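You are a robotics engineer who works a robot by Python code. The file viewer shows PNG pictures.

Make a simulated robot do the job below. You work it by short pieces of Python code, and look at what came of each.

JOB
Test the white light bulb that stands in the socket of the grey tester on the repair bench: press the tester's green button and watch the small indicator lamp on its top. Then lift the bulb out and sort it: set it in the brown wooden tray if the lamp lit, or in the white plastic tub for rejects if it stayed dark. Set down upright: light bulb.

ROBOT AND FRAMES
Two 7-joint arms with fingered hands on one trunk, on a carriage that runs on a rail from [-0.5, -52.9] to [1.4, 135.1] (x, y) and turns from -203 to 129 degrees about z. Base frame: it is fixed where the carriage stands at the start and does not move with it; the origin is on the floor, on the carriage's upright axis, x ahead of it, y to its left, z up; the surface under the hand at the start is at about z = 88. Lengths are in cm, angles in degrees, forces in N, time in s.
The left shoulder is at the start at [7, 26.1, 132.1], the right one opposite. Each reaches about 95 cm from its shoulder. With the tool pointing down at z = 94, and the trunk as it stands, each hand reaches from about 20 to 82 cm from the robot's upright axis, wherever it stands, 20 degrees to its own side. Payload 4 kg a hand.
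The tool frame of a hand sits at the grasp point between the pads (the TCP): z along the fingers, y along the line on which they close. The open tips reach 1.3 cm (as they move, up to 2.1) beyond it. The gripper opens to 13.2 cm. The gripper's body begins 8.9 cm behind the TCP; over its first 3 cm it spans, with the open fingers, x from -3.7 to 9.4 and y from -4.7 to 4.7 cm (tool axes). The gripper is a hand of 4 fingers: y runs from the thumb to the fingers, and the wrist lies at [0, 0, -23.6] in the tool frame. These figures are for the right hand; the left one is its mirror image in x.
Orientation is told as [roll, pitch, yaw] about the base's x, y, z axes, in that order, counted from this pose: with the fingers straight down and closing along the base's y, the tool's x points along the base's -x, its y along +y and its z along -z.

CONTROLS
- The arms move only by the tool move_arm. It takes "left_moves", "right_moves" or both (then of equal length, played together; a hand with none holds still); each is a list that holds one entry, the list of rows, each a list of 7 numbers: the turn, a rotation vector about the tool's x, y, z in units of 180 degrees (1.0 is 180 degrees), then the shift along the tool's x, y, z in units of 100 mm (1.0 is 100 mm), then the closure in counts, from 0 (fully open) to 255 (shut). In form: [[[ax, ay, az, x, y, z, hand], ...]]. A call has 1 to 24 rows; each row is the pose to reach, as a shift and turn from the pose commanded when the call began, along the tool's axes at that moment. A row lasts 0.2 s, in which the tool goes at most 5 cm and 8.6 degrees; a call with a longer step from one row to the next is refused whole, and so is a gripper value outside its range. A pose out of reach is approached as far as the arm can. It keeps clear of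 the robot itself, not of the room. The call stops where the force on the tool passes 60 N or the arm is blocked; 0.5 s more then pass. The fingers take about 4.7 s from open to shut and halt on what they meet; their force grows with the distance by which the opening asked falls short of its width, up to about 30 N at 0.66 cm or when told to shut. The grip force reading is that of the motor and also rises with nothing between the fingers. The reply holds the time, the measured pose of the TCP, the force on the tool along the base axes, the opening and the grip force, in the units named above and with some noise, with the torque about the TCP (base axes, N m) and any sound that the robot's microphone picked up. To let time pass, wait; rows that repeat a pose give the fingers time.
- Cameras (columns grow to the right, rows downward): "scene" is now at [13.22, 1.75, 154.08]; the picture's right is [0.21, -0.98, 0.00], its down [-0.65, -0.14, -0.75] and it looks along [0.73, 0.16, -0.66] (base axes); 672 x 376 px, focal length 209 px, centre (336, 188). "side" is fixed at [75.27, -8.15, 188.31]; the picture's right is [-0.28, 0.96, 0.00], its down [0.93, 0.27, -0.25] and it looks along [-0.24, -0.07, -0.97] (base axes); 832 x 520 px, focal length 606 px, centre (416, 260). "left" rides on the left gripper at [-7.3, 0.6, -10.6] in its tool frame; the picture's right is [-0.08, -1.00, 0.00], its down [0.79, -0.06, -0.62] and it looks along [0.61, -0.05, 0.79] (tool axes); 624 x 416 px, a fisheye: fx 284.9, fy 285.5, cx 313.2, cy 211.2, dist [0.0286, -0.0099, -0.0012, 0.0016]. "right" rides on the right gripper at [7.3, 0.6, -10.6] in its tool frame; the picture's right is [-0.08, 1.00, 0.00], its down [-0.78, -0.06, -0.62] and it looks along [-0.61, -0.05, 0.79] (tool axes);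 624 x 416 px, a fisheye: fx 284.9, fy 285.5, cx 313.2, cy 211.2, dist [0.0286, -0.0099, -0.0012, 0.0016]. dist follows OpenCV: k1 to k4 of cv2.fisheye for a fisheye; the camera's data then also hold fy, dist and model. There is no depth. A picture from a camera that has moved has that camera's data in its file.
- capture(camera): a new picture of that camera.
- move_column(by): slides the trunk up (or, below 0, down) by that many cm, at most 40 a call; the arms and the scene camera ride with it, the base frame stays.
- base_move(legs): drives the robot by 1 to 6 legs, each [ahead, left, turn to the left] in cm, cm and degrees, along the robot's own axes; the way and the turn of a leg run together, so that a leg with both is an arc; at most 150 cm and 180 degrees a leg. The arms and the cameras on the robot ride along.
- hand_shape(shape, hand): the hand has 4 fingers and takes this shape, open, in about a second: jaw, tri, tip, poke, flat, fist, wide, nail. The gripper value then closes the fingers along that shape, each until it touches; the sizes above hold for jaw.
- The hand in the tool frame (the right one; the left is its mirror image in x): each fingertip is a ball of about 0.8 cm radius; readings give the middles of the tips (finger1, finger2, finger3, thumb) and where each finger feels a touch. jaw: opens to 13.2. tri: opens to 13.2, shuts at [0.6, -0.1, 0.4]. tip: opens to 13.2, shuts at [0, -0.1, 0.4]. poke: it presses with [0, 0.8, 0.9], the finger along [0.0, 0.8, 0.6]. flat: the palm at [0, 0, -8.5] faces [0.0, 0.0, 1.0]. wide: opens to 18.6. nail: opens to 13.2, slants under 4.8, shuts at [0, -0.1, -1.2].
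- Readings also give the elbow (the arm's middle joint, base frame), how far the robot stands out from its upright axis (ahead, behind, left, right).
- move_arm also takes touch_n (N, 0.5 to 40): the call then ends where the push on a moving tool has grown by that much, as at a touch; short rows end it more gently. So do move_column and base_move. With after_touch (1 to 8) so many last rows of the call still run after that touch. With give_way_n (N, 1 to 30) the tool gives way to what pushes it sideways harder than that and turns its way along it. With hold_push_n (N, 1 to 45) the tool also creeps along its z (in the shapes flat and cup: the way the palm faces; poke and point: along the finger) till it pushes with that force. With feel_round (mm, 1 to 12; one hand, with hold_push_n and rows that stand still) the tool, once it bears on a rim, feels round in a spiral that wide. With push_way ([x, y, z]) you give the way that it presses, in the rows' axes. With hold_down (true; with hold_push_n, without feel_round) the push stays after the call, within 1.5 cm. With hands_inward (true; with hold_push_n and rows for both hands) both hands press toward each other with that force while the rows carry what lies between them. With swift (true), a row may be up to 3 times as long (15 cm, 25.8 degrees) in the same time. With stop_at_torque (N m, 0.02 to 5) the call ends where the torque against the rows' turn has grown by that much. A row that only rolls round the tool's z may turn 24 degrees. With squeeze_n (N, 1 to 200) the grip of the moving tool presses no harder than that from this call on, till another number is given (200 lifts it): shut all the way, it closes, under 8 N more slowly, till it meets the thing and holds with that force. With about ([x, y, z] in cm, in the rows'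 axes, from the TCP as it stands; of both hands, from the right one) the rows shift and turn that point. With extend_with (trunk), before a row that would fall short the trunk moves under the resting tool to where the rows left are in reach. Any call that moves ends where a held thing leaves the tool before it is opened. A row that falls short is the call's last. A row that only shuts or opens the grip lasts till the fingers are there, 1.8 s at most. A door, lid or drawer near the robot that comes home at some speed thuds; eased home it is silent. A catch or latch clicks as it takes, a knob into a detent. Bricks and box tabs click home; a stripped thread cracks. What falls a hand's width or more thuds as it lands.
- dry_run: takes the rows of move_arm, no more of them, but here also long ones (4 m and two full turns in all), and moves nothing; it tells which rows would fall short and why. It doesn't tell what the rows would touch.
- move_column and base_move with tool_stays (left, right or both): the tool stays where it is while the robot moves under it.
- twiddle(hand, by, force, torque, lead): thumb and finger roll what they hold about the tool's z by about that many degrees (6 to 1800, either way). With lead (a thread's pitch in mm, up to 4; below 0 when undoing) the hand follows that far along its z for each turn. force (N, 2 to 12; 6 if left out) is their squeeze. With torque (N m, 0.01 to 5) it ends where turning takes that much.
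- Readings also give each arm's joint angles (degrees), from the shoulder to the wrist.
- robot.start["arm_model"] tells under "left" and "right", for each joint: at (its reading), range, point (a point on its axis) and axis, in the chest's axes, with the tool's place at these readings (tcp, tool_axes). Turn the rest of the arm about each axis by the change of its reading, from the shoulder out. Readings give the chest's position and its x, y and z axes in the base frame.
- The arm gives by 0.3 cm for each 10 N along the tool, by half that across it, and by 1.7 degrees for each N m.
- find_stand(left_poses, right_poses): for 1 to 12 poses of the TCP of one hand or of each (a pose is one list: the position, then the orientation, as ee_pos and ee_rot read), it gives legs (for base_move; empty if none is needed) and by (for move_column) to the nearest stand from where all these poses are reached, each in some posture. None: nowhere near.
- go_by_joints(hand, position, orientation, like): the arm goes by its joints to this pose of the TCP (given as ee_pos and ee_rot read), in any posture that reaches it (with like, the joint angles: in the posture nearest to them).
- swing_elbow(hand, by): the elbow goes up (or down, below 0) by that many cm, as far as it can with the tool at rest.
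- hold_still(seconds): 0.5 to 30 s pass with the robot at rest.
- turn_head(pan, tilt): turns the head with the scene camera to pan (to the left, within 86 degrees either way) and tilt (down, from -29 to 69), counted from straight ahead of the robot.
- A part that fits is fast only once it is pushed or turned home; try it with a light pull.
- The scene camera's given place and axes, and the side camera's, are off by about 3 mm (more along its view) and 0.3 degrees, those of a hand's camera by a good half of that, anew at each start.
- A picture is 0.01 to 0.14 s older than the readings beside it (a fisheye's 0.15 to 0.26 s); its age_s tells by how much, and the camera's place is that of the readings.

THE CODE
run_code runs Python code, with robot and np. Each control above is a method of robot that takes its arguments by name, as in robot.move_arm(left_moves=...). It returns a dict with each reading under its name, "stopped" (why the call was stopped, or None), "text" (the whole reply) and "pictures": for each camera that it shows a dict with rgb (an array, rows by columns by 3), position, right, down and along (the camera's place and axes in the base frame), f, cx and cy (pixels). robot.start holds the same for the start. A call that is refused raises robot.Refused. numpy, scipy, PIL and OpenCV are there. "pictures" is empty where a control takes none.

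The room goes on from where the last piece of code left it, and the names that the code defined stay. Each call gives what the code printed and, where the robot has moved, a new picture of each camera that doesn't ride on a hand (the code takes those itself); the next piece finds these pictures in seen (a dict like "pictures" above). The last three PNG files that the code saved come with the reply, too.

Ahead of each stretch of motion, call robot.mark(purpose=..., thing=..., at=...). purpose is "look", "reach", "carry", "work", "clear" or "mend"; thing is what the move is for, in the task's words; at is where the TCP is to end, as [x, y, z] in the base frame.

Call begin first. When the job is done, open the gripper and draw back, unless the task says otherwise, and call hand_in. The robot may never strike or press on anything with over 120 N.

Request:
begin()

```text
The code runs in /workdir/runs/start0.
t: 0.0
left_ee_pos: [58.86, 14.9, 127.78]
left_ee_rot: [-0.1, 0.0, 0.2]
left_wrist_force: [0.1, 0.4, 0.0]
left_moment: [-0.03, -0.02, 0.01]
left_opening: 13.16
left_finger_force: 0.1
left_shape: jaw
left_fingertips: [[-2.26, 7.35, 0.49], [0.03, 7.43, 0.46], [2.27, 7.38, 0.5], [0.02, -7.71, 0.36]]
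left_joint angles: [111.3, 27.8, -94.1, 73.4, -73.5, 100.9, -43.4]
left_elbow: [39.33, 40.74, 144.32]
right_ee_pos: [42.32, -32.72, 128.08]
right_ee_rot: [0.0, -0.1, 0.0]
right_wrist_force: [0.5, -0.3, -0.6]
right_moment: [0.01, 0.02, 0.02]
right_opening: 13.2
right_finger_force: 0.0
right_shape: jaw
right_fingertips: [[2.25, 7.45, 0.49], [0.02, 7.44, 0.51], [-2.39, 7.33, 0.46], [-0.01, -7.57, 0.41]]
right_joint angles: [-14.5, 131.6, 22.3, 111.1, -51.2, 78.8, 121.1]
right_elbow: [16.12, -53.47, 155.89]
trunk travel left (down, up): [-79.8, 14.2]
robot x, y, heading: [0.03, -0.24, -0.1]
stands out: [68.9, 21.8, 156.2, 74.0]
chest position: [0.08, 0.1, 132.11]
chest axes: [[1.0, 0.0, 0.0], [0.0, 1.0, 0.0], [0.0, 0.0, 1.0]]
head pan, tilt: [12.0, 41.4]
at 0 s; pictures: scene, side
```

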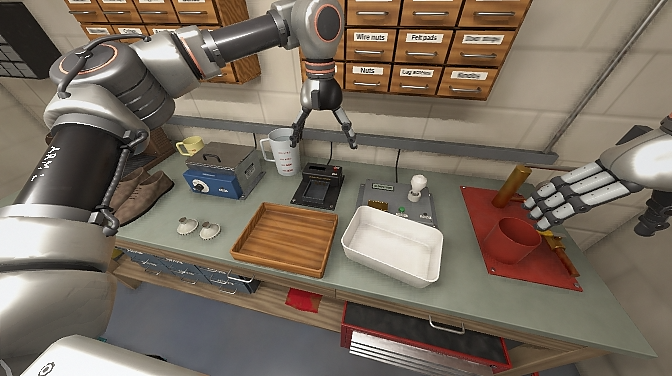

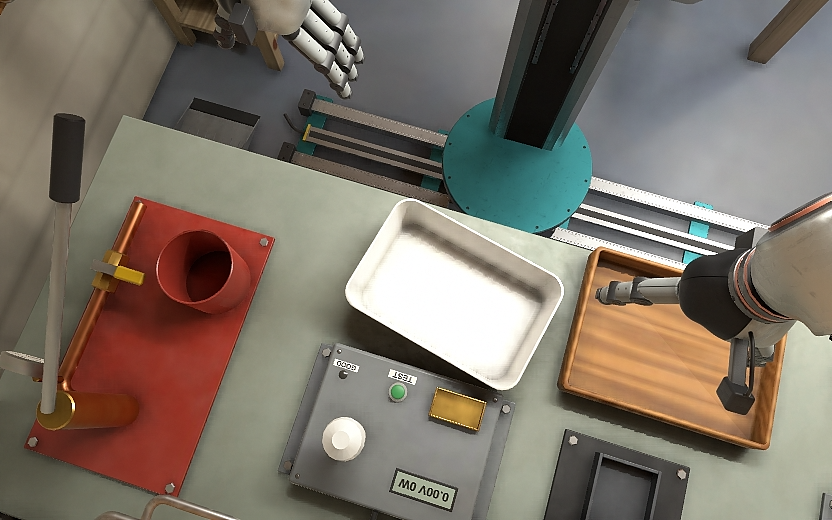

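```python
from PIL import Image
import cv2
print(robot.start.keys())
P=robot.start['pictures']
for k,v in P.items(): print(k,{a:b for a,b in v.items() if a!='rgb'})
def crop(p,box,s,name):
    im=Image.fromarray(p['rgb']).crop(box); im=im.resize((im.width*s,im.height*s),Image.LANCZOS); im.save(name)
crop(P['scene'],(330,150,470,290),7,'a.png')
crop(P['side'],(270,320,530,520),4,'b.png')
r=robot.capture(camera='left'); pl=r['pictures']['left']; Image.fromarray(pl['rgb']).save('c.png')
print({a:b for a,b in pl.items() if a!='rgb'})
print(robot.start['arm_model'])
```

```text
dict_keys(['stopped', 'text', 't', 'left_ee_pos', 'left_ee_rot', 'left_wrist_force', 'left_moment', 'left_opening', 'left_finger_force', 'left_shape', 'left_fingertips', 'left_joint angles', 'left_elbow', 'right_ee_pos', 'right_ee_rot', 'right_wrist_force', 'right_moment', 'right_opening', 'right_finger_force', 'right_shape', 'right_fingertips', 'right_joint angles', 'right_elbow', 'trunk travel left (down, up)', 'robot x, y, heading', 'stands out', 'chest position', 'chest axes', 'head pan, tilt', 'pictures', 'arm_model'])
scene {'position': array([ 13.22,   1.75, 154.08]), 'right': array([ 0.2071, -0.9783,  0.    ]), 'down': array([-0.6476, -0.1371, -0.7496]), 'along': array([ 0.7333,  0.1552, -0.6619]), 'f': 208.6, 'cx': 336.0, 'cy': 188.0, 'age_s': 0.054}
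right {'position': array([ 35.09, -32.33, 138.86]), 'right': array([0.0789, 0.9969, 0.0011]), 'down': array([ 0.7827, -0.0626,  0.6192]), 'along': array([ 0.6173, -0.048 , -0.7853]), 'f': 284.9, 'cx': 313.2, 'cy': 211.2, 'fy': 285.5, 'dist': array([ 0.0286, -0.0099, -0.0012,  0.0016]), 'model': 'fisheye', 'age_s': 0.222}
left {'position': array([ 66.11,  15.62, 138.43]), 'right': array([ 0.0788, -0.9969,  0.0011]), 'down': array([-0.7851, -0.0614,  0.6163]), 'along': array([-0.6142, -0.0494, -0.7876]), 'f': 284.9, 'cx': 313.2, 'cy': 211.2, 'fy': 285.5, 'dist': array([ 0.0286, -0.0099, -0.0012,  0.0016]), 'model': 'fisheye', 'age_s': 0.166}
side {'position': array([ 75.27,  -8.15, 188.31]), 'right': array([-0.2827,  0.9592,  0.    ]), 'down': array([ 0.9296,  0.2739, -0.2464]), 'along': array([-0.2364, -0.0696, -0.9692]), 'f': 606.5, 'cx': 416.0, 'cy': 260.0, 'age_s': 0.12}
{'position': array([ 66.11,  15.62, 138.43]), 'right': array([ 0.0788, -0.9969,  0.0011]), 'down': array([-0.7851, -0.0614,  0.6163]), 'along': array([-0.6142, -0.0494, -0.7876]), 'f': 284.9, 'cx': 313.2, 'cy': 211.2, 'fy': 285.5, 'dist': array([ 0.0286, -0.0099, -0.0012,  0.0016]), 'model': 'fisheye', 'age_s': 0.166}
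{'left': {'at': [111.28, 27.83, -94.12, 73.44, -73.52, 100.89, -43.41], 'range': [[-66.0, 170.0], [-23.0, 147.0], [-147.0, 147.0], [2.0, 144.0], [-164.0, 164.0], [-115.0, 115.0], [-172.0, 172.0]], 'point': [[7.0, 18.79, 0.0], [7.0, 26.1, 0.0], [16.21, 31.32, 3.59], [39.14, 40.73, 12.28], [48.35, 35.39, 15.15], [58.84, 14.93, 19.41], [58.84, 14.93, 13.91]], 'axis': [[0.0, -1.0, 0.0], [-0.3629, 0.0, 0.9318], [-0.824, -0.4669, -0.3209], [0.3307, 0.0635, -0.9416], [-0.6758, 0.7124, -0.1893], [0.7255, 0.6882, 0.0], [-0.0003, 0.0003, 1.0]], 'slides': [False, False, False, False, False, False, False], 'tcp': [58.84, 14.92, -4.23], 'tool_axes': [[-1.0, -0.0014, -0.0003], [-0.0014, 1.0, -0.0003], [0.0003, -0.0003, -1.0]]}, 'right': {'at': [-14.53, 131.61, 22.3, 111.11, -51.23, 78.83, 121.05], 'range': [[-66.0, 170.0], [-23.0, 147.0], [-147.0, 147.0], [2.0, 144.0], [-164.0, 164.0], [-115.0, 115.0], [-172.0, 172.0]], 'point': [[7.0, -18.8, 0.0], [7.0, -26.11, 0.0], [8.86, -34.46, 7.18], [16.24, -53.18, 24.08], [26.72, -49.75, 23.98], [42.31, -32.86, 19.66], [42.32, -32.86, 14.16]], 'axis': [[0.0, -1.0, 0.0], [-0.968, 0.0, 0.2509], [0.1666, -0.7477, 0.6428], [-0.1937, 0.6144, 0.7649], [0.8419, 0.5043, -0.1919], [-0.5139, 0.8578, -0.0004], [0.0018, 0.0006, -1.0]], 'slides': [False, False, False, False, False, False, False], 'tcp': [42.35, -32.85, -3.97], 'tool_axes': [[-1.0, 0.0022, -0.0018], [0.0022, 1.0, 0.0006], [0.0018, 0.0006, -1.0]]}}
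at 0 s; pictures: a.png, b.png, c.png
```

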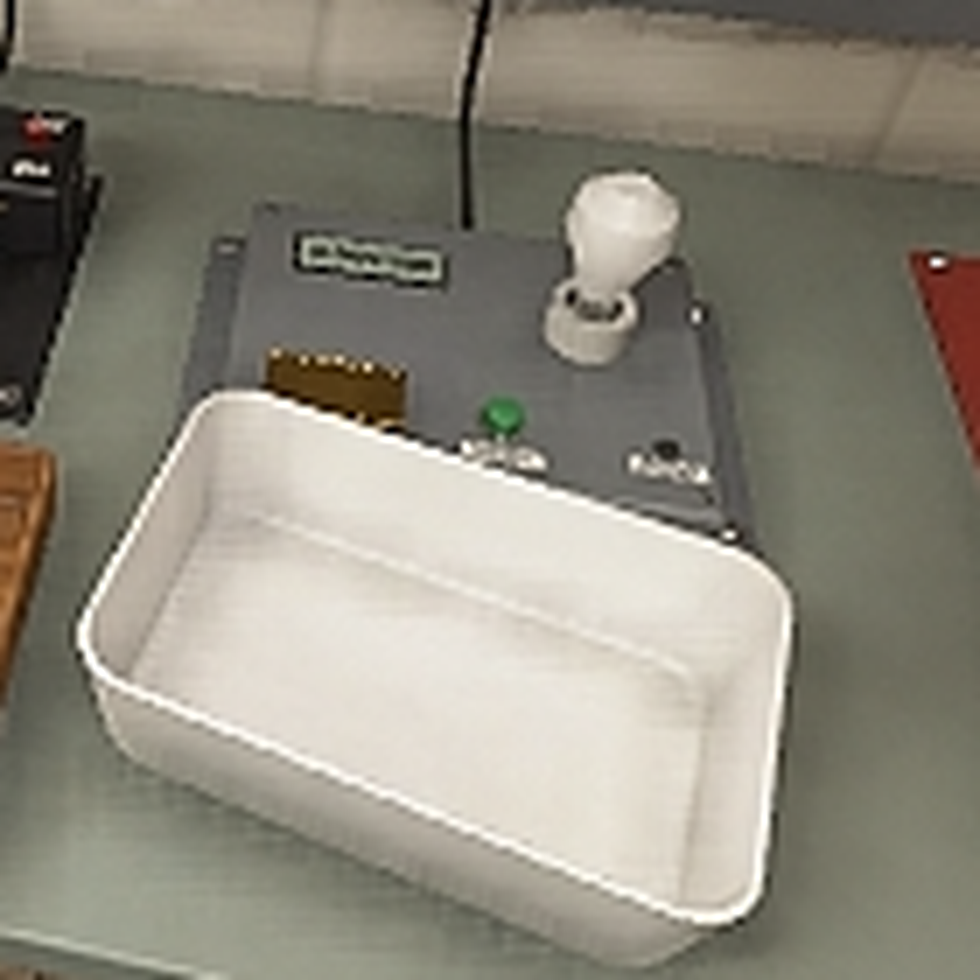

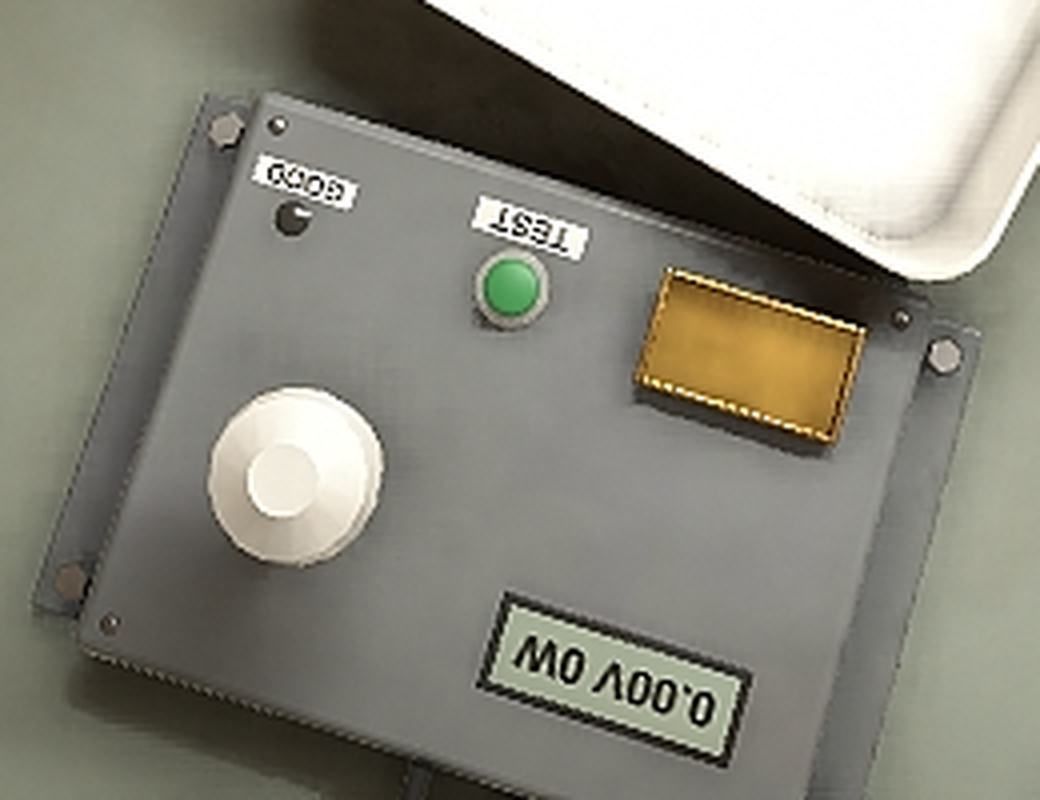

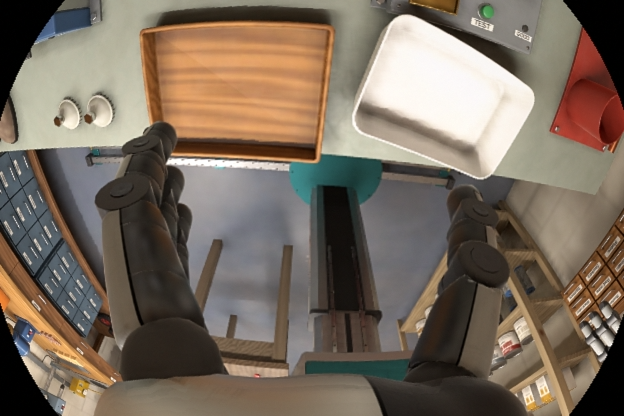

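```python
def ray(p,u,v):
    if p.get('model')=='fisheye':
        K=np.array([[p['f'],0,p['cx']],[0,p['fy'],p['cy']],[0,0,1.]])
        x,y=cv2.fisheye.undistortPoints(np.array([[[u,v]]],float),K,np.array(p['dist'],float))[0,0]
    else:
        x=(u-p['cx'])/p['f'];y=(v-p['cy'])/p['f']
    d=np.array(p['along'])+x*np.array(p['right'])+y*np.array(p['down'])
    return np.array(p['position'],float),d/np.linalg.norm(d)
def tri(*rs):
    A=np.zeros((3,3));b=np.zeros(3)
    for o,d in rs:
        M=np.eye(3)-np.outer(d,d);A+=M;b+=M@o
    X=np.linalg.solve(A,b)
    return X.round(2),[round(float(np.linalg.norm(np.cross(X-o,d))),2) for o,d in rs]
def atz(r,z):
    o,d=r;return (o+d*(z-o[2])/d[2]).round(2)
def proj(p,X):
    d=np.array(X,float)-p['position'];c=np.array([d@p['right'],d@p['down'],d@p['along']])
    if p.get('model')=='fisheye':
        r=np.hypot(c[0],c[1]);th=np.arctan2(r,c[2]);k=p['dist']
        td=th*(1+k[0]*th**2+k[1]*th**4+k[2]*th**6+k[3]*th**8)
        return np.array([p['cx']+p['f']*td*c[0]/r,p['cy']+p['fy']*td*c[1]/r])
    return np.array([p['cx']+p['f']*c[0]/c[2],p['cy']+p['f']*c[1]/c[2]])
S,D,L,Rr=P['scene'],P['side'],P['left'],P['right']
sc=lambda x,y:ray(S,330+x/7-.5,150+y/7-.5)
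sd=lambda x,y:ray(D,270+x/4-.5,320+y/4-.5)
print('button',tri(sc(503,412),sd(511,287)),tri(sc(503,412),sd(511,287),ray(L,486.5,11)))
print('lamp',tri(sc(667,449),sd(292,218)),tri(sc(667,449),sd(292,218),ray(L,525,28)))
print('bulb top',tri(sc(627,186),sd(283,481)))
print('display',tri(sc(371,260),sd(615,680)))
print('bolt',tri(sc(730,535),sd(226,129)),tri(sc(697,315),sd(70,580)))
Image.fromarray(Rr['rgb']).resize((1248,832),Image.LANCZOS).save('a.png')
crop(S,(395,165,440,215),20,'b.png')
crop(S,(200,130,470,310),4,'c.png')
```

```text
button (array([ 72.86, -11.72,  94.42]), [0.1, 0.1]) (array([ 73.08, -11.6 ,  93.89]), [0.25, 0.36, 0.41])
lamp (array([ 72.73, -20.62,  93.59]), [0.06, 0.06]) (array([ 72.98, -20.59,  93.08]), [0.21, 0.32, 0.35])
bulb top (array([ 81.29, -16.59, 104.66]), [0.25, 0.25])
display (array([85.25, -4.02, 93.68]), [0.07, 0.07])
bolt (array([ 70.07, -24.6 ,  90.39]), [0.14, 0.14]) (array([ 88.06, -24.9 ,  90.41]), [0.12, 0.12])
at 0 s; pictures: a.png, b.png, c.png
```

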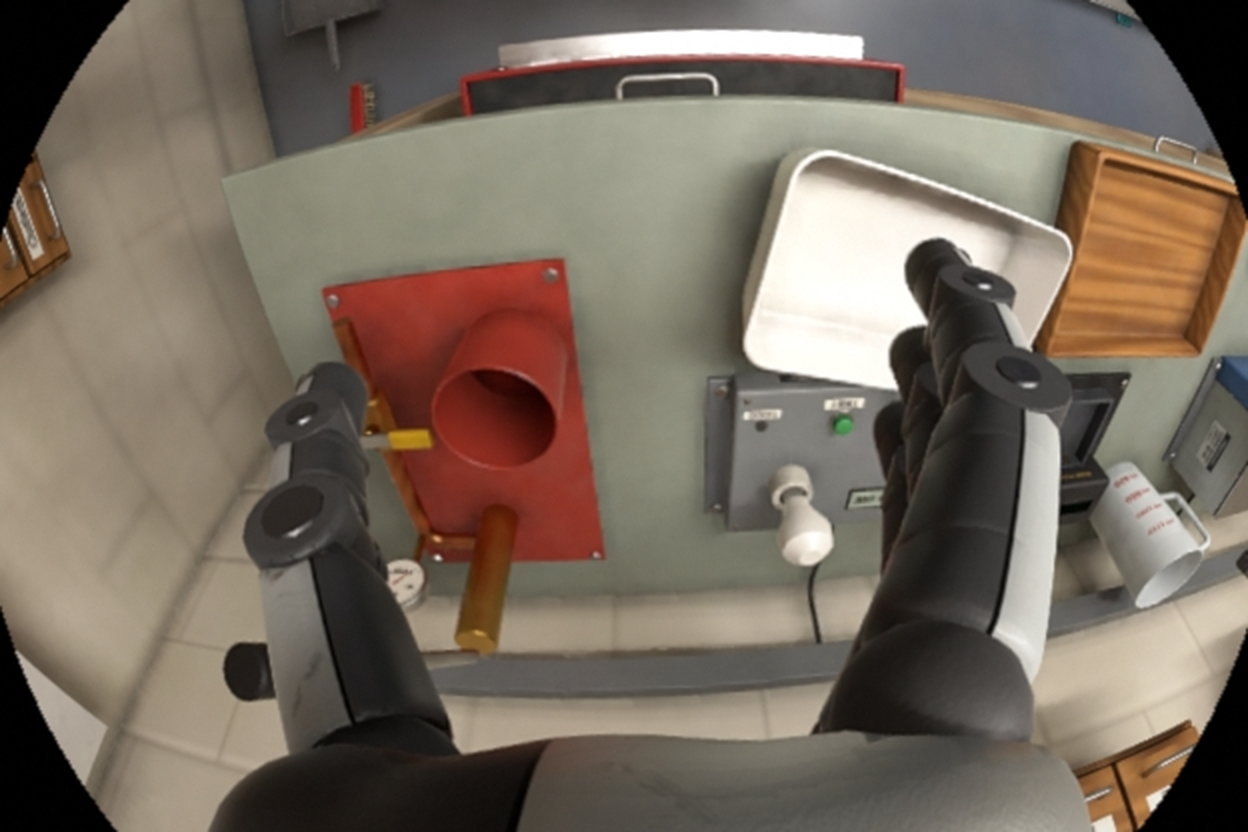

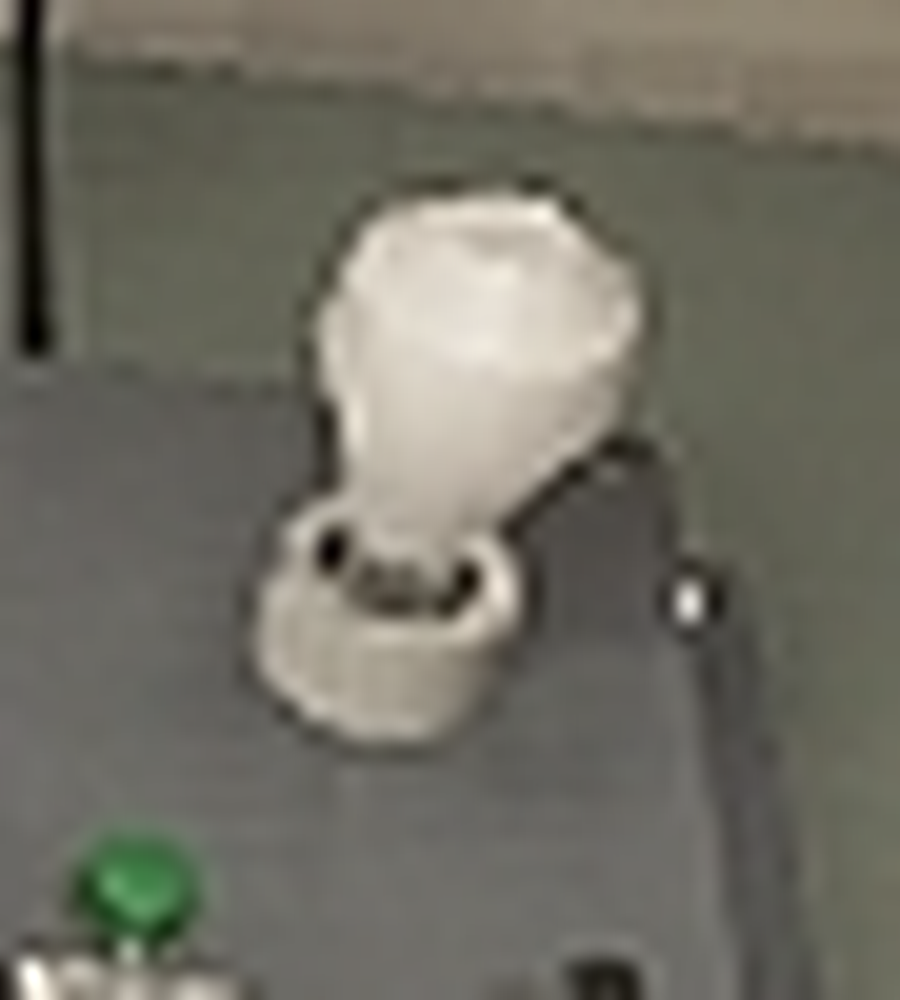

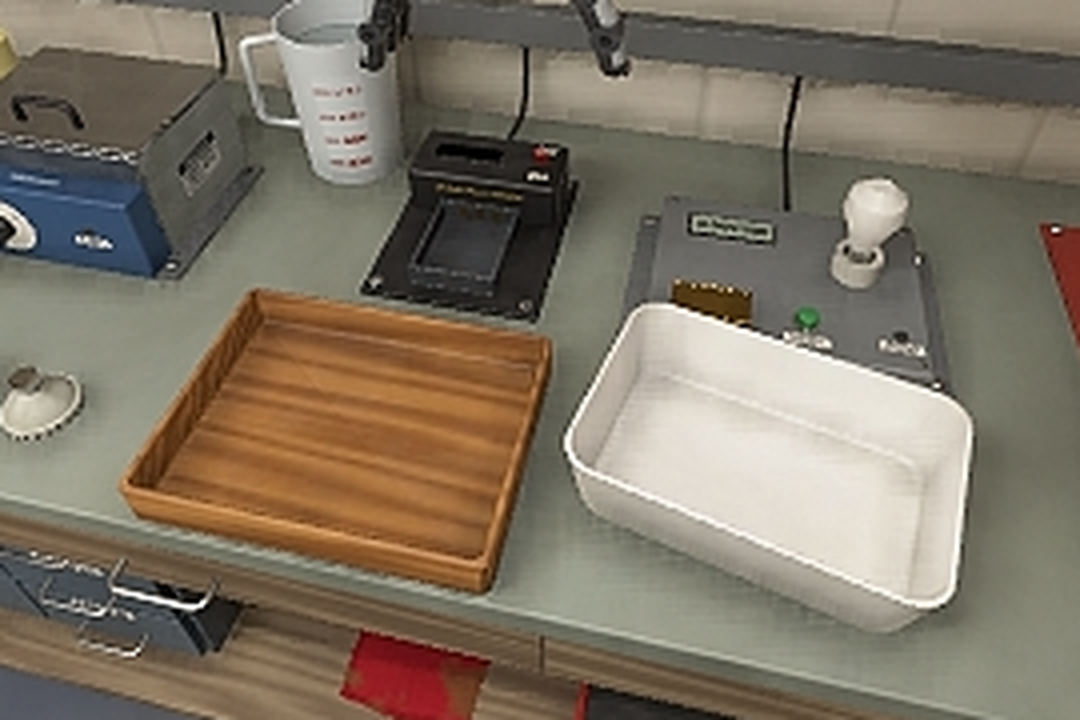

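```python
crop(Rr,(360,190,450,295),10,'a.png')
crop(D,(330,180,590,410),4,'b.png')
crop(D,(540,225,800,465),4,'c.png')
```

```text
at 0 s; pictures: a.png, b.png, c.png
```

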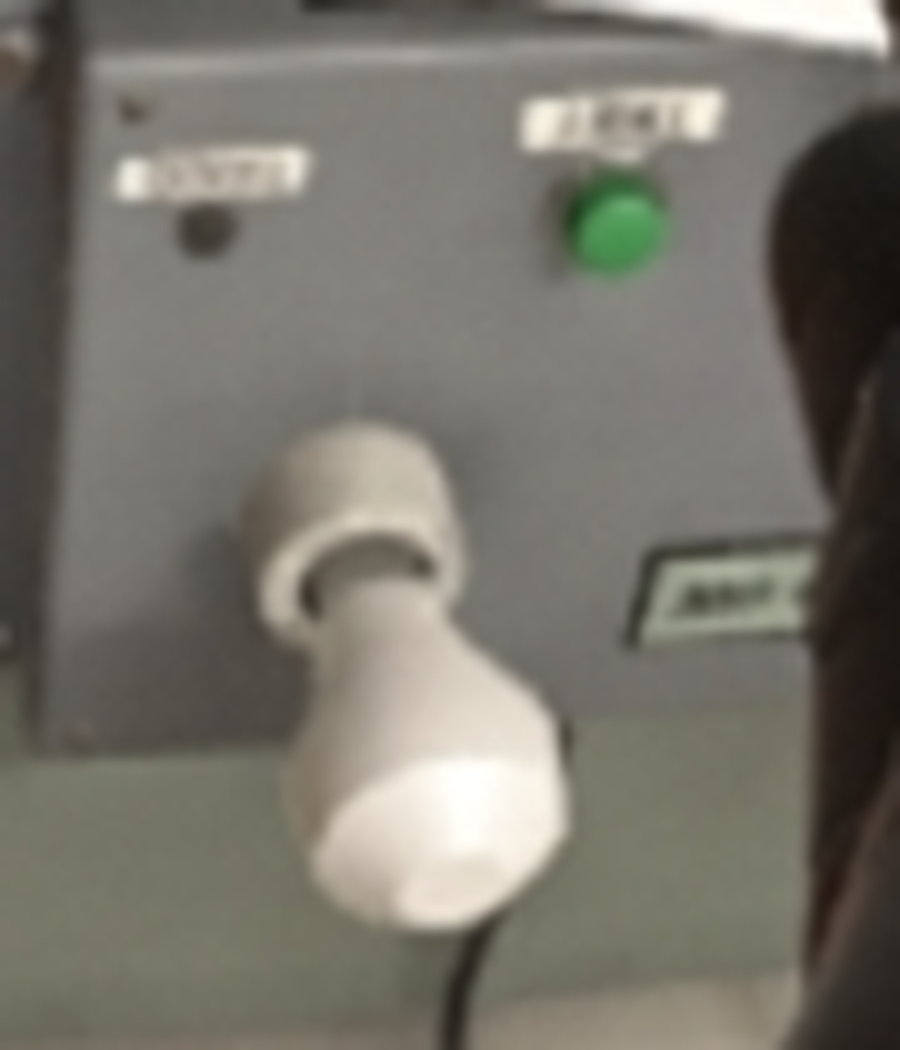

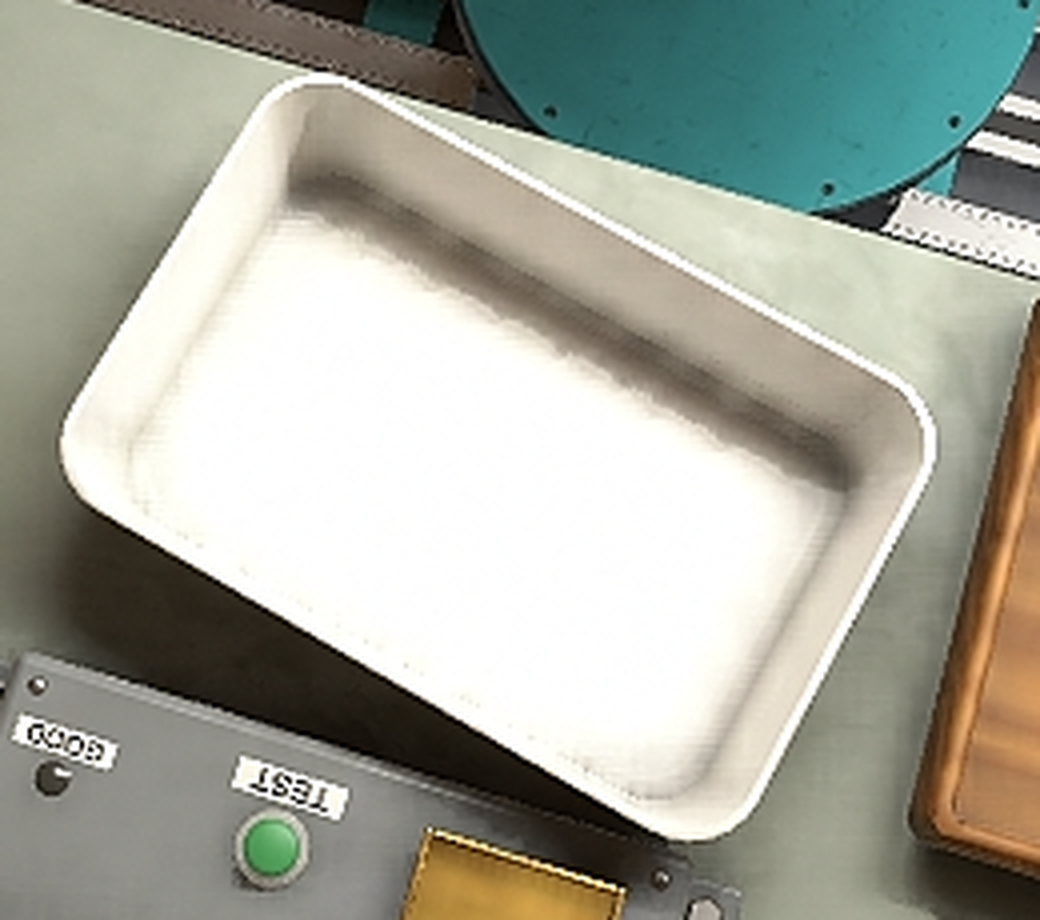

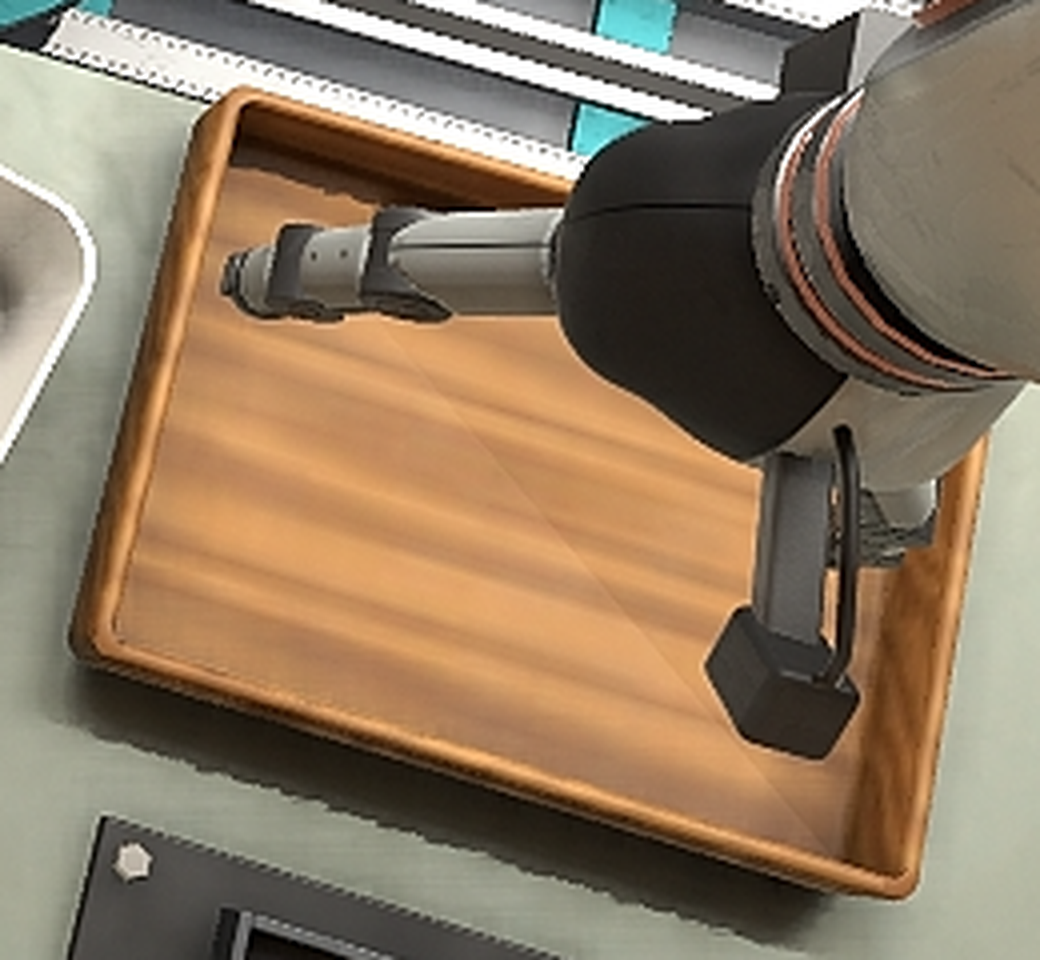

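```python
rr=lambda x,y:ray(Rr,360+x/10-.5,190+y/10-.5)
print('button',tri(sc(503,412),sd(511,287),ray(L,486.5,11),rr(621,235)),tri(sd(511,287),rr(621,235)),tri(ray(L,486.5,11),rr(621,235)))
print('lamp',tri(sc(667,449),sd(292,218),ray(L,525,28),rr(207,232)),tri(sd(292,218),rr(207,232)))
print('bulb top',tri(sc(627,186),sd(283,481),rr(452,885)),tri(sd(283,481),rr(452,885)))
print('screw',tri(sd(277,124),rr(135,107)))
s2=lambda x,y:ray(S,200+x/4-.5,130+y/4-.5)
d2=lambda x,y:ray(D,330+x/4-.5,180+y/4-.5)
d3=lambda x,y:ray(D,540+x/4-.5,225+y/4-.5)
print('tray rim')
print(tri(s2(486,568),d3(235,95),ray(L,318,160)))
print(tri(s2(549,340),d3(100,645),ray(L,332,27)))
print(tri(s2(254,291),d3(908,888),ray(L,142,30)))
print(tri(s2(124,487),ray(L,150,153)))
print('tub rim')
print(tri(s2(940,602),d2(290,82),ray(L,486,175),ray(Rr,406,76)))
print(tri(s2(966,410),d2(68,475),ray(L,533,93),ray(Rr,377,181)))
print(tri(s2(645,307),d2(720,832),ray(L,397,16)))
print(tri(s2(569,455),d2(928,412),ray(L,354,126),ray(Rr,535,118)))
print('tray floor', tri(s2(265,322),d3(840,870)))
print('tub floor',tri(s2(920,470),d2(132,480)),tri(s2(652,372),d2(680,795)))
print('table corner',tri(ray(D,123,116),ray(Rr,111.5,90),ray(S,656,356)))
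crop(L,(340,0,560,190),5,'a.png')
```

```text
button (array([ 73.17, -11.78,  93.53]), [0.42, 0.37, 0.37, 0.29]) (array([ 72.9 , -11.99,  93.62]), [0.16, 0.16]) (array([ 73.41, -11.79,  92.95]), [0.12, 0.12])
lamp (array([ 73.05, -20.81,  92.72]), [0.38, 0.36, 0.3, 0.3]) (array([ 72.76, -20.96,  92.76]), [0.18, 0.18])
bulb top (array([ 81.5 , -16.85, 104.05]), [0.55, 0.22, 0.43]) (array([ 81.36, -17.06, 103.8 ]), [0.15, 0.15])
screw (array([ 69.47, -22.66,  92.64]), [0.17, 0.17])
tray rim
(array([42.18, 12.74, 93.27]), [0.21, 0.34, 0.28])
(array([65.05, 12.54, 93.8 ]), [0.12, 0.27, 0.3])
(array([65.3 , 43.  , 93.91]), [0.06, 0.37, 0.36])
(array([42.92, 44.24, 93.39]), [0.79, 0.79])
tub rim
(array([ 44.34, -19.38,  96.73]), [0.35, 0.38, 0.46, 0.48])
(array([ 62.09, -23.28,  96.85]), [0.48, 0.33, 0.48, 0.19])
(array([68.  ,  4.06, 97.14]), [0.2, 0.29, 0.35])
(array([50.37,  7.84, 96.67]), [0.6, 0.35, 0.37, 0.56])
tray floor (array([64.66, 42.53, 90.09]), [0.15, 0.15])
tub floor (array([ 60.23, -21.76,  90.19]), [0.03, 0.03]) (array([66.18,  2.71, 90.36]), [0.3, 0.3])
table corner (array([ 40.4 , -73.17,  89.04]), [0.15, 0.07, 0.08])
at 0 s; pictures: a.png
```

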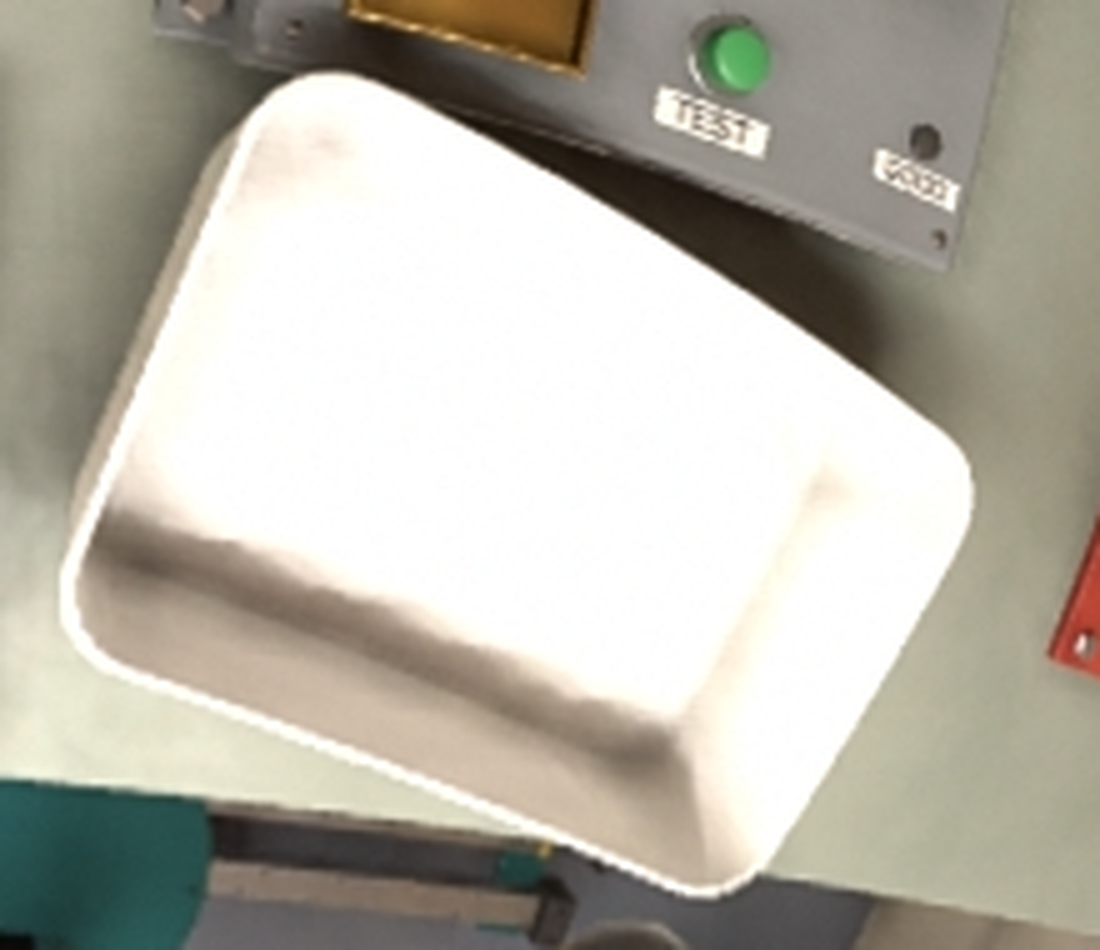

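```python
from scipy.spatial.transform import Rotation as Ro, Slerp
R0=np.diag([-1.,1,-1])
def Rm(rpy): return Ro.from_euler('xyz',rpy,degrees=True).as_matrix()@R0
def rpy(R): return Ro.from_matrix(R@R0).as_euler('xyz',degrees=True)
def row(p0,Ra,p,Rb,g):
    return [*(Ro.from_matrix(Ra.T@Rb).as_rotvec()/np.pi).tolist(),*(Ra.T@(np.array(p)-p0)/10).tolist(),float(g)]
st=robot.start
p0=np.array(st['right_ee_pos']);Ra=Rm(st['right_ee_rot'])
for p,o in [([73,-12,94],[0,0,0]),([81.4,-17,101],[0,0,0]),([81.4,-17,101],[0,-15,0]),([81.4,-17,101],[0,-25,0])]:
    print(p,o,robot.dry_run(right_moves=[[row(p0,Ra,p,Rm(o),0)]])['text'])
print(robot.find_stand(right_poses=[[73,-12,94,0,0,0],[81.4,-17,101,0,0,0],[81.4,-17,112,0,0,0],[56,-8,97,0,0,0]]))
print(robot.find_stand(right_poses=[[73,-12,94,0,0,0],[81.4,-17,101,0,0,0],[81.4,-17,112,0,0,0],[56,-8,97,0,0,0],[54,26,97,0,0,30]]))
```

```text
[73, -12, 94] [0, 0, 0] right hand would fall short: row 1 (row 1: joint 1, 2 at its end (1 is at the shoulder); short by 22.4 cm and 0.0 degrees; another posture of the arm reaches the last pose; with extend_with the robot looks for a place from which the rows are in reach)
right fingertips at the last pose, as now bent (base frame): [[70.8, -4.8, 93.5], [73.1, -4.8, 93.5], [75.4, -4.8, 93.5], [73.1, -19.7, 93.6]]
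[81.4, -17, 101] [0, 0, 0] right hand would fall short: row 1 (row 1: joint 1, 2 at its end (1 is at the shoulder); short by 22.8 cm and 0.0 degrees; no clear posture reaches the last pose from here; it does with the tool turned by [0.0, -30.0, 0.0] degrees about the base axes; with extend_with the robot looks for a place from which the rows are in reach)
right fingertips at the last pose, as now bent (base frame): [[79.2, -9.8, 100.5], [81.5, -9.8, 100.5], [83.8, -9.8, 100.5], [81.4, -24.7, 100.6]]
[81.4, -17, 101] [0, -15, 0] right hand would fall short: row 1 (row 1: joint 1, 2 at its end (1 is at the shoulder); short by 19.9 cm and 5.0 degrees; another posture of the arm reaches the last pose; with extend_with the robot looks for a place from which the rows are in reach)
right fingertips at the last pose, as now bent (base frame): [[79.4, -9.8, 100.0], [81.6, -9.8, 100.6], [83.8, -9.8, 101.1], [81.5, -24.7, 100.6]]
[81.4, -17, 101] [0, -25, 0] right hand would fall short: row 1 (row 1: joint 1, 2 at its end (1 is at the shoulder); short by 18.0 cm and 9.0 degrees; another posture of the arm reaches the last pose; with extend_with the robot looks for a place from which the rows are in reach)
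right fingertips at the last pose, as now bent (base frame): [[79.6, -9.8, 99.6], [81.7, -9.8, 100.6], [83.8, -9.8, 101.6], [81.6, -24.7, 100.7]]
{'stopped': None, 'text': 'legs: [[0.0, 0.0, 60.0]]\nby: 0.0', 'legs': [[0.0, 0.0, 60.0]], 'by': 0.0, 'pictures': {}}
{'stopped': None, 'text': 'legs: [[0.0, 0.0, 60.0]]\nby: 0.0', 'legs': [[0.0, 0.0, 60.0]], 'by': 0.0, 'pictures': {}}
at 0 s; pictures: scene, side
```

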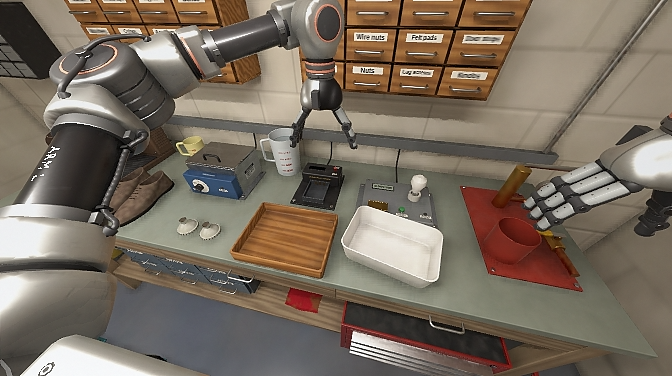

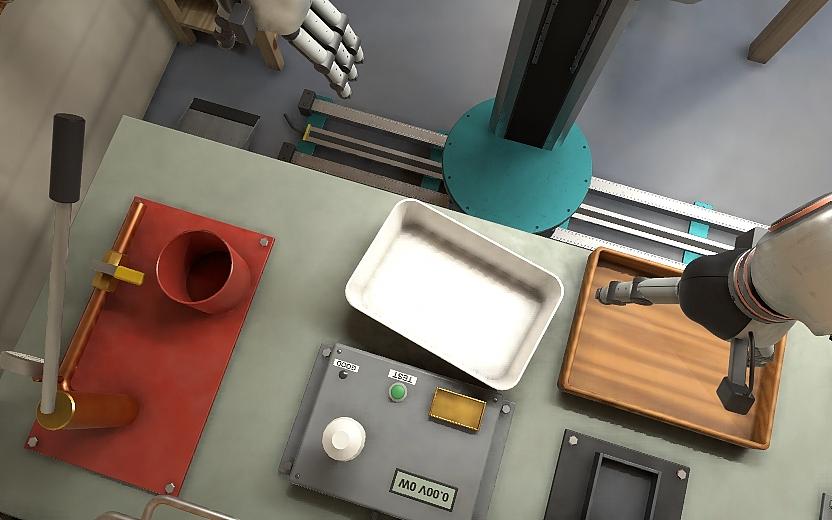

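```python
from scipy.optimize import least_squares
AM=robot.start['arm_model']
def fk(hand,q,head=0,by=0,cz=132.11,full=False):
    m=AM[hand];R=np.eye(3);t=np.zeros(3);pts=[]
    for i in range(7):
        a=np.array(m['axis'][i]);a/=np.linalg.norm(a);p=np.array(m['point'][i])
        pts.append(R@p+t)
        Ri=Ro.from_rotvec(a*np.radians(q[i]-m['at'][i])).as_matrix()
        t=t+R@(p-Ri@p);R=R@Ri
    C=Ro.from_euler('z',head,degrees=True).as_matrix();c=np.array([0,by,cz])
    T=np.array(m['tool_axes']).T
    out=(C@(R@np.array(m['tcp'])+t)+c,C@R@T)
    return out+(np.array([C@p+c for p in pts]),) if full else out
def ik(hand,p,R,q0,w=0.002,**k):
    rg=np.array(AM[hand]['range'])
    def f(q):
        a,b=fk(hand,q,**k)
        return np.r_[a-p,Ro.from_matrix(b@R.T).as_rotvec()*30,w*(q-q0)]
    s=least_squares(f,np.clip(q0,rg[:,0]+1.1,rg[:,1]-1.1),bounds=(rg[:,0]+1,rg[:,1]-1))
    return s.x,np.linalg.norm(s.fun[:6])
q0=np.array(AM['right']['at'])
np.set_printoptions(suppress=True,precision=2,linewidth=160)
for head in (25,35,45,60):
    print('head',head,'start',fk('right',q0,head=head)[0],'left',fk('left',AM['left']['at'],head=head)[0])
    for qq in (q0,np.array([70,30,60,70,60,80,0.]),np.array([111,28,94,73,73,100,43.])):
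        q=qq.copy()
        for p in ([73,-12,110],[73,-12,94],[81.4,-17,101],[81.4,-17,112],[56,-8,97],[54,26,97]):
            q,e=ik('right',np.array(p),Rm([0,0,head*0]),q,head=head)
            print(' ',p,q.round(0),round(e,2),fk('right',q,head=head,full=True)[2][3].round(0))
        print()
```

```text
head 25 start [ 52.27 -11.87 128.14] left [ 47.02  38.39 127.88]
  [73, -12, 110] [-52. 139.  20.  76. -48.  61. 122.] 0.0 [ 50. -31. 148.]
  [73, -12, 94] [-65. 146.   8.  78. -34.  38. 114.] 1.56 [ 53. -27. 142.]
  [81.4, -17, 101] [-65. 146.   4.  60. -22.  52.  98.] 1.27 [ 53. -27. 142.]
  [81.4, -17, 112] [-58. 146.   7.  55. -26.  67. 100.] 0.0 [ 51. -28. 146.]
  [56, -8, 97] [-56. 146.  14. 107. -65.  34. 155.] 0.0 [ 51. -27. 147.]
  [54, 26, 97] [-65. 146.  47. 103. -70.  42. 169.] 19.36 [ 53. -25. 144.]

  [73, -12, 110] [ 75. -22.  68.  98. 102. 108.  44.] 0.0 [ 44.   4. 124.]
  [73, -12, 94] [ 64. -22.  77.  92. 114.  93.  48.] 0.0 [ 42.   3. 117.]
  [81.4, -17, 101] [ 73.  -6.  75.  72. 110.  97.  53.] 0.0 [ 49.  -4. 122.]
  [81.4, -17, 112] [ 81.  -6.  70.  74. 104. 105.  51.] 0.0 [ 51.  -4. 128.]
  [56, -8, 97] [ 19. -22.  33. 123. 147. 114.  68.] 7.07 [ 25.  -4. 100.]
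  [54, 26, 97] [ 39. -22.  -4.  75. 163. 114. 125.] 2.43 [ 33.   2. 107.]

  [73, -12, 110] [108. -22. 111.  97.  75.  74.  45.] 0.0 [ 44.   4. 142.]
  [73, -12, 94] [ 94. -19. 119.  93.  88.  62.  42.] 0.0 [ 46.   3. 133.]
  [81.4, -17, 101] [ 95.  -6. 111.  73.  79.  72.  51.] 0.0 [ 51.  -4. 134.]
  [81.4, -17, 112] [104.  -7. 106.  74.  73.  81.  52.] 0.0 [ 50.  -4. 140.]
  [56, -8, 97] [118. -22. 146. 125.  87.  43.  28.] 3.18 [ 41.   4. 146.]
  [54, 26, 97] [ 80. -22. 146.   3.  29.  88. 136.] 8.17 [ 43.   5. 123.]

head 35 start [ 53.53  -2.62 128.14] left [ 39.64  45.97 127.88]
  [73, -12, 110] [-38. 124.  11.  85. -57.  63. 127.] 0.0 [ 51. -33. 147.]
  [73, -12, 94] [-63. 126.  15.  80. -56.  45. 126.] 0.0 [ 55. -29. 140.]
  [81.4, -17, 101] [-62. 124.  18.  62. -49.  59. 109.] 0.0 [ 55. -31. 140.]
  [81.4, -17, 112] [-48. 124.  15.  63. -51.  71. 110.] 0.0 [ 53. -32. 145.]
  [56, -8, 97] [-49. 126.  12. 114. -82.  43. 165.] 0.0 [ 53. -31. 144.]
  [54, 26, 97] [-65. 146.  41.  99. -67.  44. 171.] 12.25 [ 56. -16. 144.]

  [73, -12, 110] [ 84. -16.  81. 107.  93.  99.  35.] 0.0 [ 47.   9. 129.]
  [73, -12, 94] [ 72. -15.  92. 102. 109.  87.  38.] 0.0 [ 45.   8. 121.]
  [81.4, -17, 101] [ 78.  -0.  88.  84. 102.  91.  42.] 0.0 [ 52.   1. 125.]
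  [81.4, -17, 112] [87. -0. 81. 85. 94. 99. 40.] 0.0 [ 53.   2. 131.]
  [56, -8, 97] [ 29. -22.  54. 127. 138. 114.  53.] 6.91 [ 30.   3. 102.]
  [54, 26, 97] [ 32. -22.   9.  90. 154. 114. 116.] 4.21 [ 30.   6. 104.]

  [73, -12, 110] [101. -16.  99. 107.  82.  81.  35.] 0.0 [ 46.   9. 138.]
  [73, -12, 94] [ 87. -13. 110. 102.  98.  70.  34.] 0.0 [ 48.   8. 129.]
  [81.4, -17, 101] [ 90.   0. 103.  84.  88.  78.  41.] 0.0 [ 53.   1. 132.]
  [81.4, -17, 112] [99. -1. 95. 85. 80. 85. 41.] 0.0 [ 52.   2. 138.]
  [56, -8, 97] [115. -22. 142. 136. 105.  45.  15.] 0.0 [ 41.  12. 145.]
  [54, 26, 97] [100. -22. 146.  58.  47.  68. 109.] 10.5 [ 42.  13. 136.]

head 45 start [ 53.17   6.72 128.14] left [ 31.06  52.16 127.88]
  [73, -12, 110] [ -9. 115. -17.  91. -64.  65. 129.] 0.0 [ 51. -34. 146.]
  [73, -12, 94] [-43. 111.  -4.  86. -64.  45. 128.] 0.0 [ 56. -30. 140.]
  [81.4, -17, 101] [-38. 109.  -2.  69. -57.  60. 111.] 0.0 [ 55. -31. 140.]
  [81.4, -17, 112] [-20. 113.  -9.  70. -57.  72. 112.] 0.0 [ 53. -32. 144.]
  [56, -8, 97] [-20. 107. -13. 120. -92.  53. 167.] 0.0 [ 53. -34. 141.]
  [54, 26, 97] [-65. 146.  33.  94. -62.  45. 171.] 5.57 [ 58.  -6. 143.]

  [73, -12, 110] [ 85.  -5.  83. 114.  92.  98.  27.] 0.0 [ 50.  13. 129.]
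  [73, -12, 94] [ 73.  -5.  98. 108. 109.  87.  30.] 0.0 [ 48.  12. 121.]
  [81.4, -17, 101] [ 78.   9.  91.  92. 102.  91.  34.] 0.0 [ 55.   5. 125.]
  [81.4, -17, 112] [87. 10. 82. 93. 93. 99. 33.] 0.0 [ 56.   5. 131.]
  [56, -8, 97] [ 95. -22. 121. 142. 111.  69.  12.] 0.0 [ 40.  20. 134.]
  [54, 26, 97] [112. -22. 146.  94.  62.  53.  86.] 7.3 [ 38.  19. 143.]

  [73, -12, 110] [101.  -5.  97. 114.  82.  81.  28.] 0.0 [ 49.  13. 139.]
  [73, -12, 94] [ 87.  -2. 111. 109. 100.  71.  26.] 0.0 [ 51.  12. 129.]
  [81.4, -17, 101] [ 90.  11. 102.  92.  90.  78.  33.] 0.0 [ 56.   5. 132.]
  [81.4, -17, 112] [99.  9. 92. 93. 81. 86. 33.] 0.0 [ 55.   5. 138.]
  [56, -8, 97] [ 95. -22. 121. 142. 111.  69.  12.] 0.0 [ 40.  20. 134.]
  [54, 26, 97] [112. -22. 146.  94.  62.  53.  86.] 7.3 [ 38.  19. 143.]

head 60 start [ 49.62  20.25 128.14] left [ 16.5   58.42 127.88]
  [73, -12, 110] [ 16. 130. -65.  99. -47.  50. 113.] 0.0 [ 50. -26. 153.]
  [73, -12, 94] [  8. 112. -68.  93. -55.  36. 118.] 0.0 [ 57. -25. 143.]
  [81.4, -17, 101] [ 15. 113. -70.  76. -45.  51. 101.] 0.0 [ 56. -27. 144.]
  [81.4, -17, 112] [ 16. 123. -65.  77. -43.  61. 100.] 0.0 [ 53. -27. 150.]
  [56, -8, 97] [ 18. 120. -69. 125. -90.  35. 163.] 0.0 [ 53. -27. 148.]
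  [54, 26, 97] [-54. 146.   7. 102. -50.  32. 171.] 1.18 [ 57.   6. 148.]

  [73, -12, 110] [ 88.  15.  87. 119.  90.  94.  16.] 0.0 [ 55.  17. 131.]
  [73, -12, 94] [ 76.  15. 108. 114. 108.  83.  18.] 0.0 [ 54.  16. 123.]
  [81.4, -17, 101] [ 79.  29.  98.  97. 100.  89.  24.] 0.0 [ 59.   9. 126.]
  [81.4, -17, 112] [88. 29. 84. 98. 91. 98. 23.] 0.0 [ 60.   9. 131.]
  [56, -8, 97] [ 51.  -6.  97. 143. 121. 114.  17.] 1.72 [ 40.  19. 109.]
  [54, 26, 97] [ 30. -22.  41. 117. 140. 114.  95.] 5.58 [ 25.  16. 103.]

  [73, -12, 110] [101.  15.  92. 119.  83.  81.  17.] 0.0 [ 54.  17. 139.]
  [73, -12, 94] [ 88.  19. 114. 114. 102.  70.  15.] 0.0 [ 56.  15. 129.]
  [81.4, -17, 101] [ 90.  30. 102.  97.  91.  78.  23.] 0.0 [ 60.   9. 131.]
  [81.4, -17, 112] [98. 29. 88. 98. 83. 88. 24.] 0.0 [ 59.   9. 137.]
  [56, -8, 97] [ 51.  -6.  97. 143. 121. 114.  17.] 1.72 [ 40.  19. 109.]
  [54, 26, 97] [ 30. -22.  41. 117. 140. 114.  95.] 5.58 [ 25.  16. 103.]
at 0 s; pictures: none, as the robot has not moved
```

```python
robot.mark(purpose='reach',thing="tester's green button",at=[73.1,-11.8,95])
r=robot.base_move(legs=[[0,0,38]]);print(r['stopped'],r['robot x, y, heading'])
r=robot.hand_shape(shape='poke',hand='right')
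robot.mark(purpose='look',thing="indicator lamp",at=list(map(float,r['right_ee_pos'])))
r=robot.turn_head(pan=-45,tilt=43);print(r['text'])
c=robot.capture(camera='right')['pictures']['right'];R1=c
Image.fromarray(c['rgb']).resize((1248,832),Image.LANCZOS).save('a.png')
```

```text
None [0.13, 0.05, 38.2]
t: 5.6
left_ee_pos: [36.76, 48.32, 127.82]
left_ee_rot: [-0.1, 0.0, 38.6]
left_wrist_force: [0.7, 0.2, 0.9]
left_moment: [0.0, -0.01, 0.0]
left_opening: 13.16
left_finger_force: 0.0
left_shape: jaw
left_fingertips: [[-2.26, 7.35, 0.49], [0.03, 7.43, 0.46], [2.27, 7.38, 0.5], [0.02, -7.71, 0.36]]
left_joint angles: [111.3, 27.8, -94.1, 73.4, -73.5, 100.9, -43.4]
left_elbow: [5.15, 56.2, 144.66]
right_ee_pos: [53.62, 0.68, 128.12]
right_ee_rot: [0.0, -0.1, 38.3]
right_wrist_force: [0.2, 1.2, -0.2]
right_moment: [0.02, 0.0, 0.0]
right_opening: 0.0
right_finger_force: 0.1
right_shape: poke
right_fingertips: [[2.31, 1.05, -3.27], [-0.02, 1.18, -3.28], [-2.31, 1.07, -3.27], [0.01, -0.05, 0.34]]
right_joint angles: [-14.5, 131.6, 22.3, 111.1, -51.2, 78.8, 121.1]
right_elbow: [45.56, -31.47, 156.32]
trunk travel left (down, up): [-79.8, 14.2]
robot x, y, heading: [0.13, 0.06, 38.3]
stands out: [107.8, 56.0, 128.9, 65.1]
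chest position: [0.0, -0.02, 132.14]
chest axes: [[0.783, 0.6221, 0.0], [-0.6221, 0.783, 0.0], [0.0, 0.0, 1.0]]
head pan, tilt: [-45.0, 43.0]
at 6 s; pictures: scene, side, a.png
```

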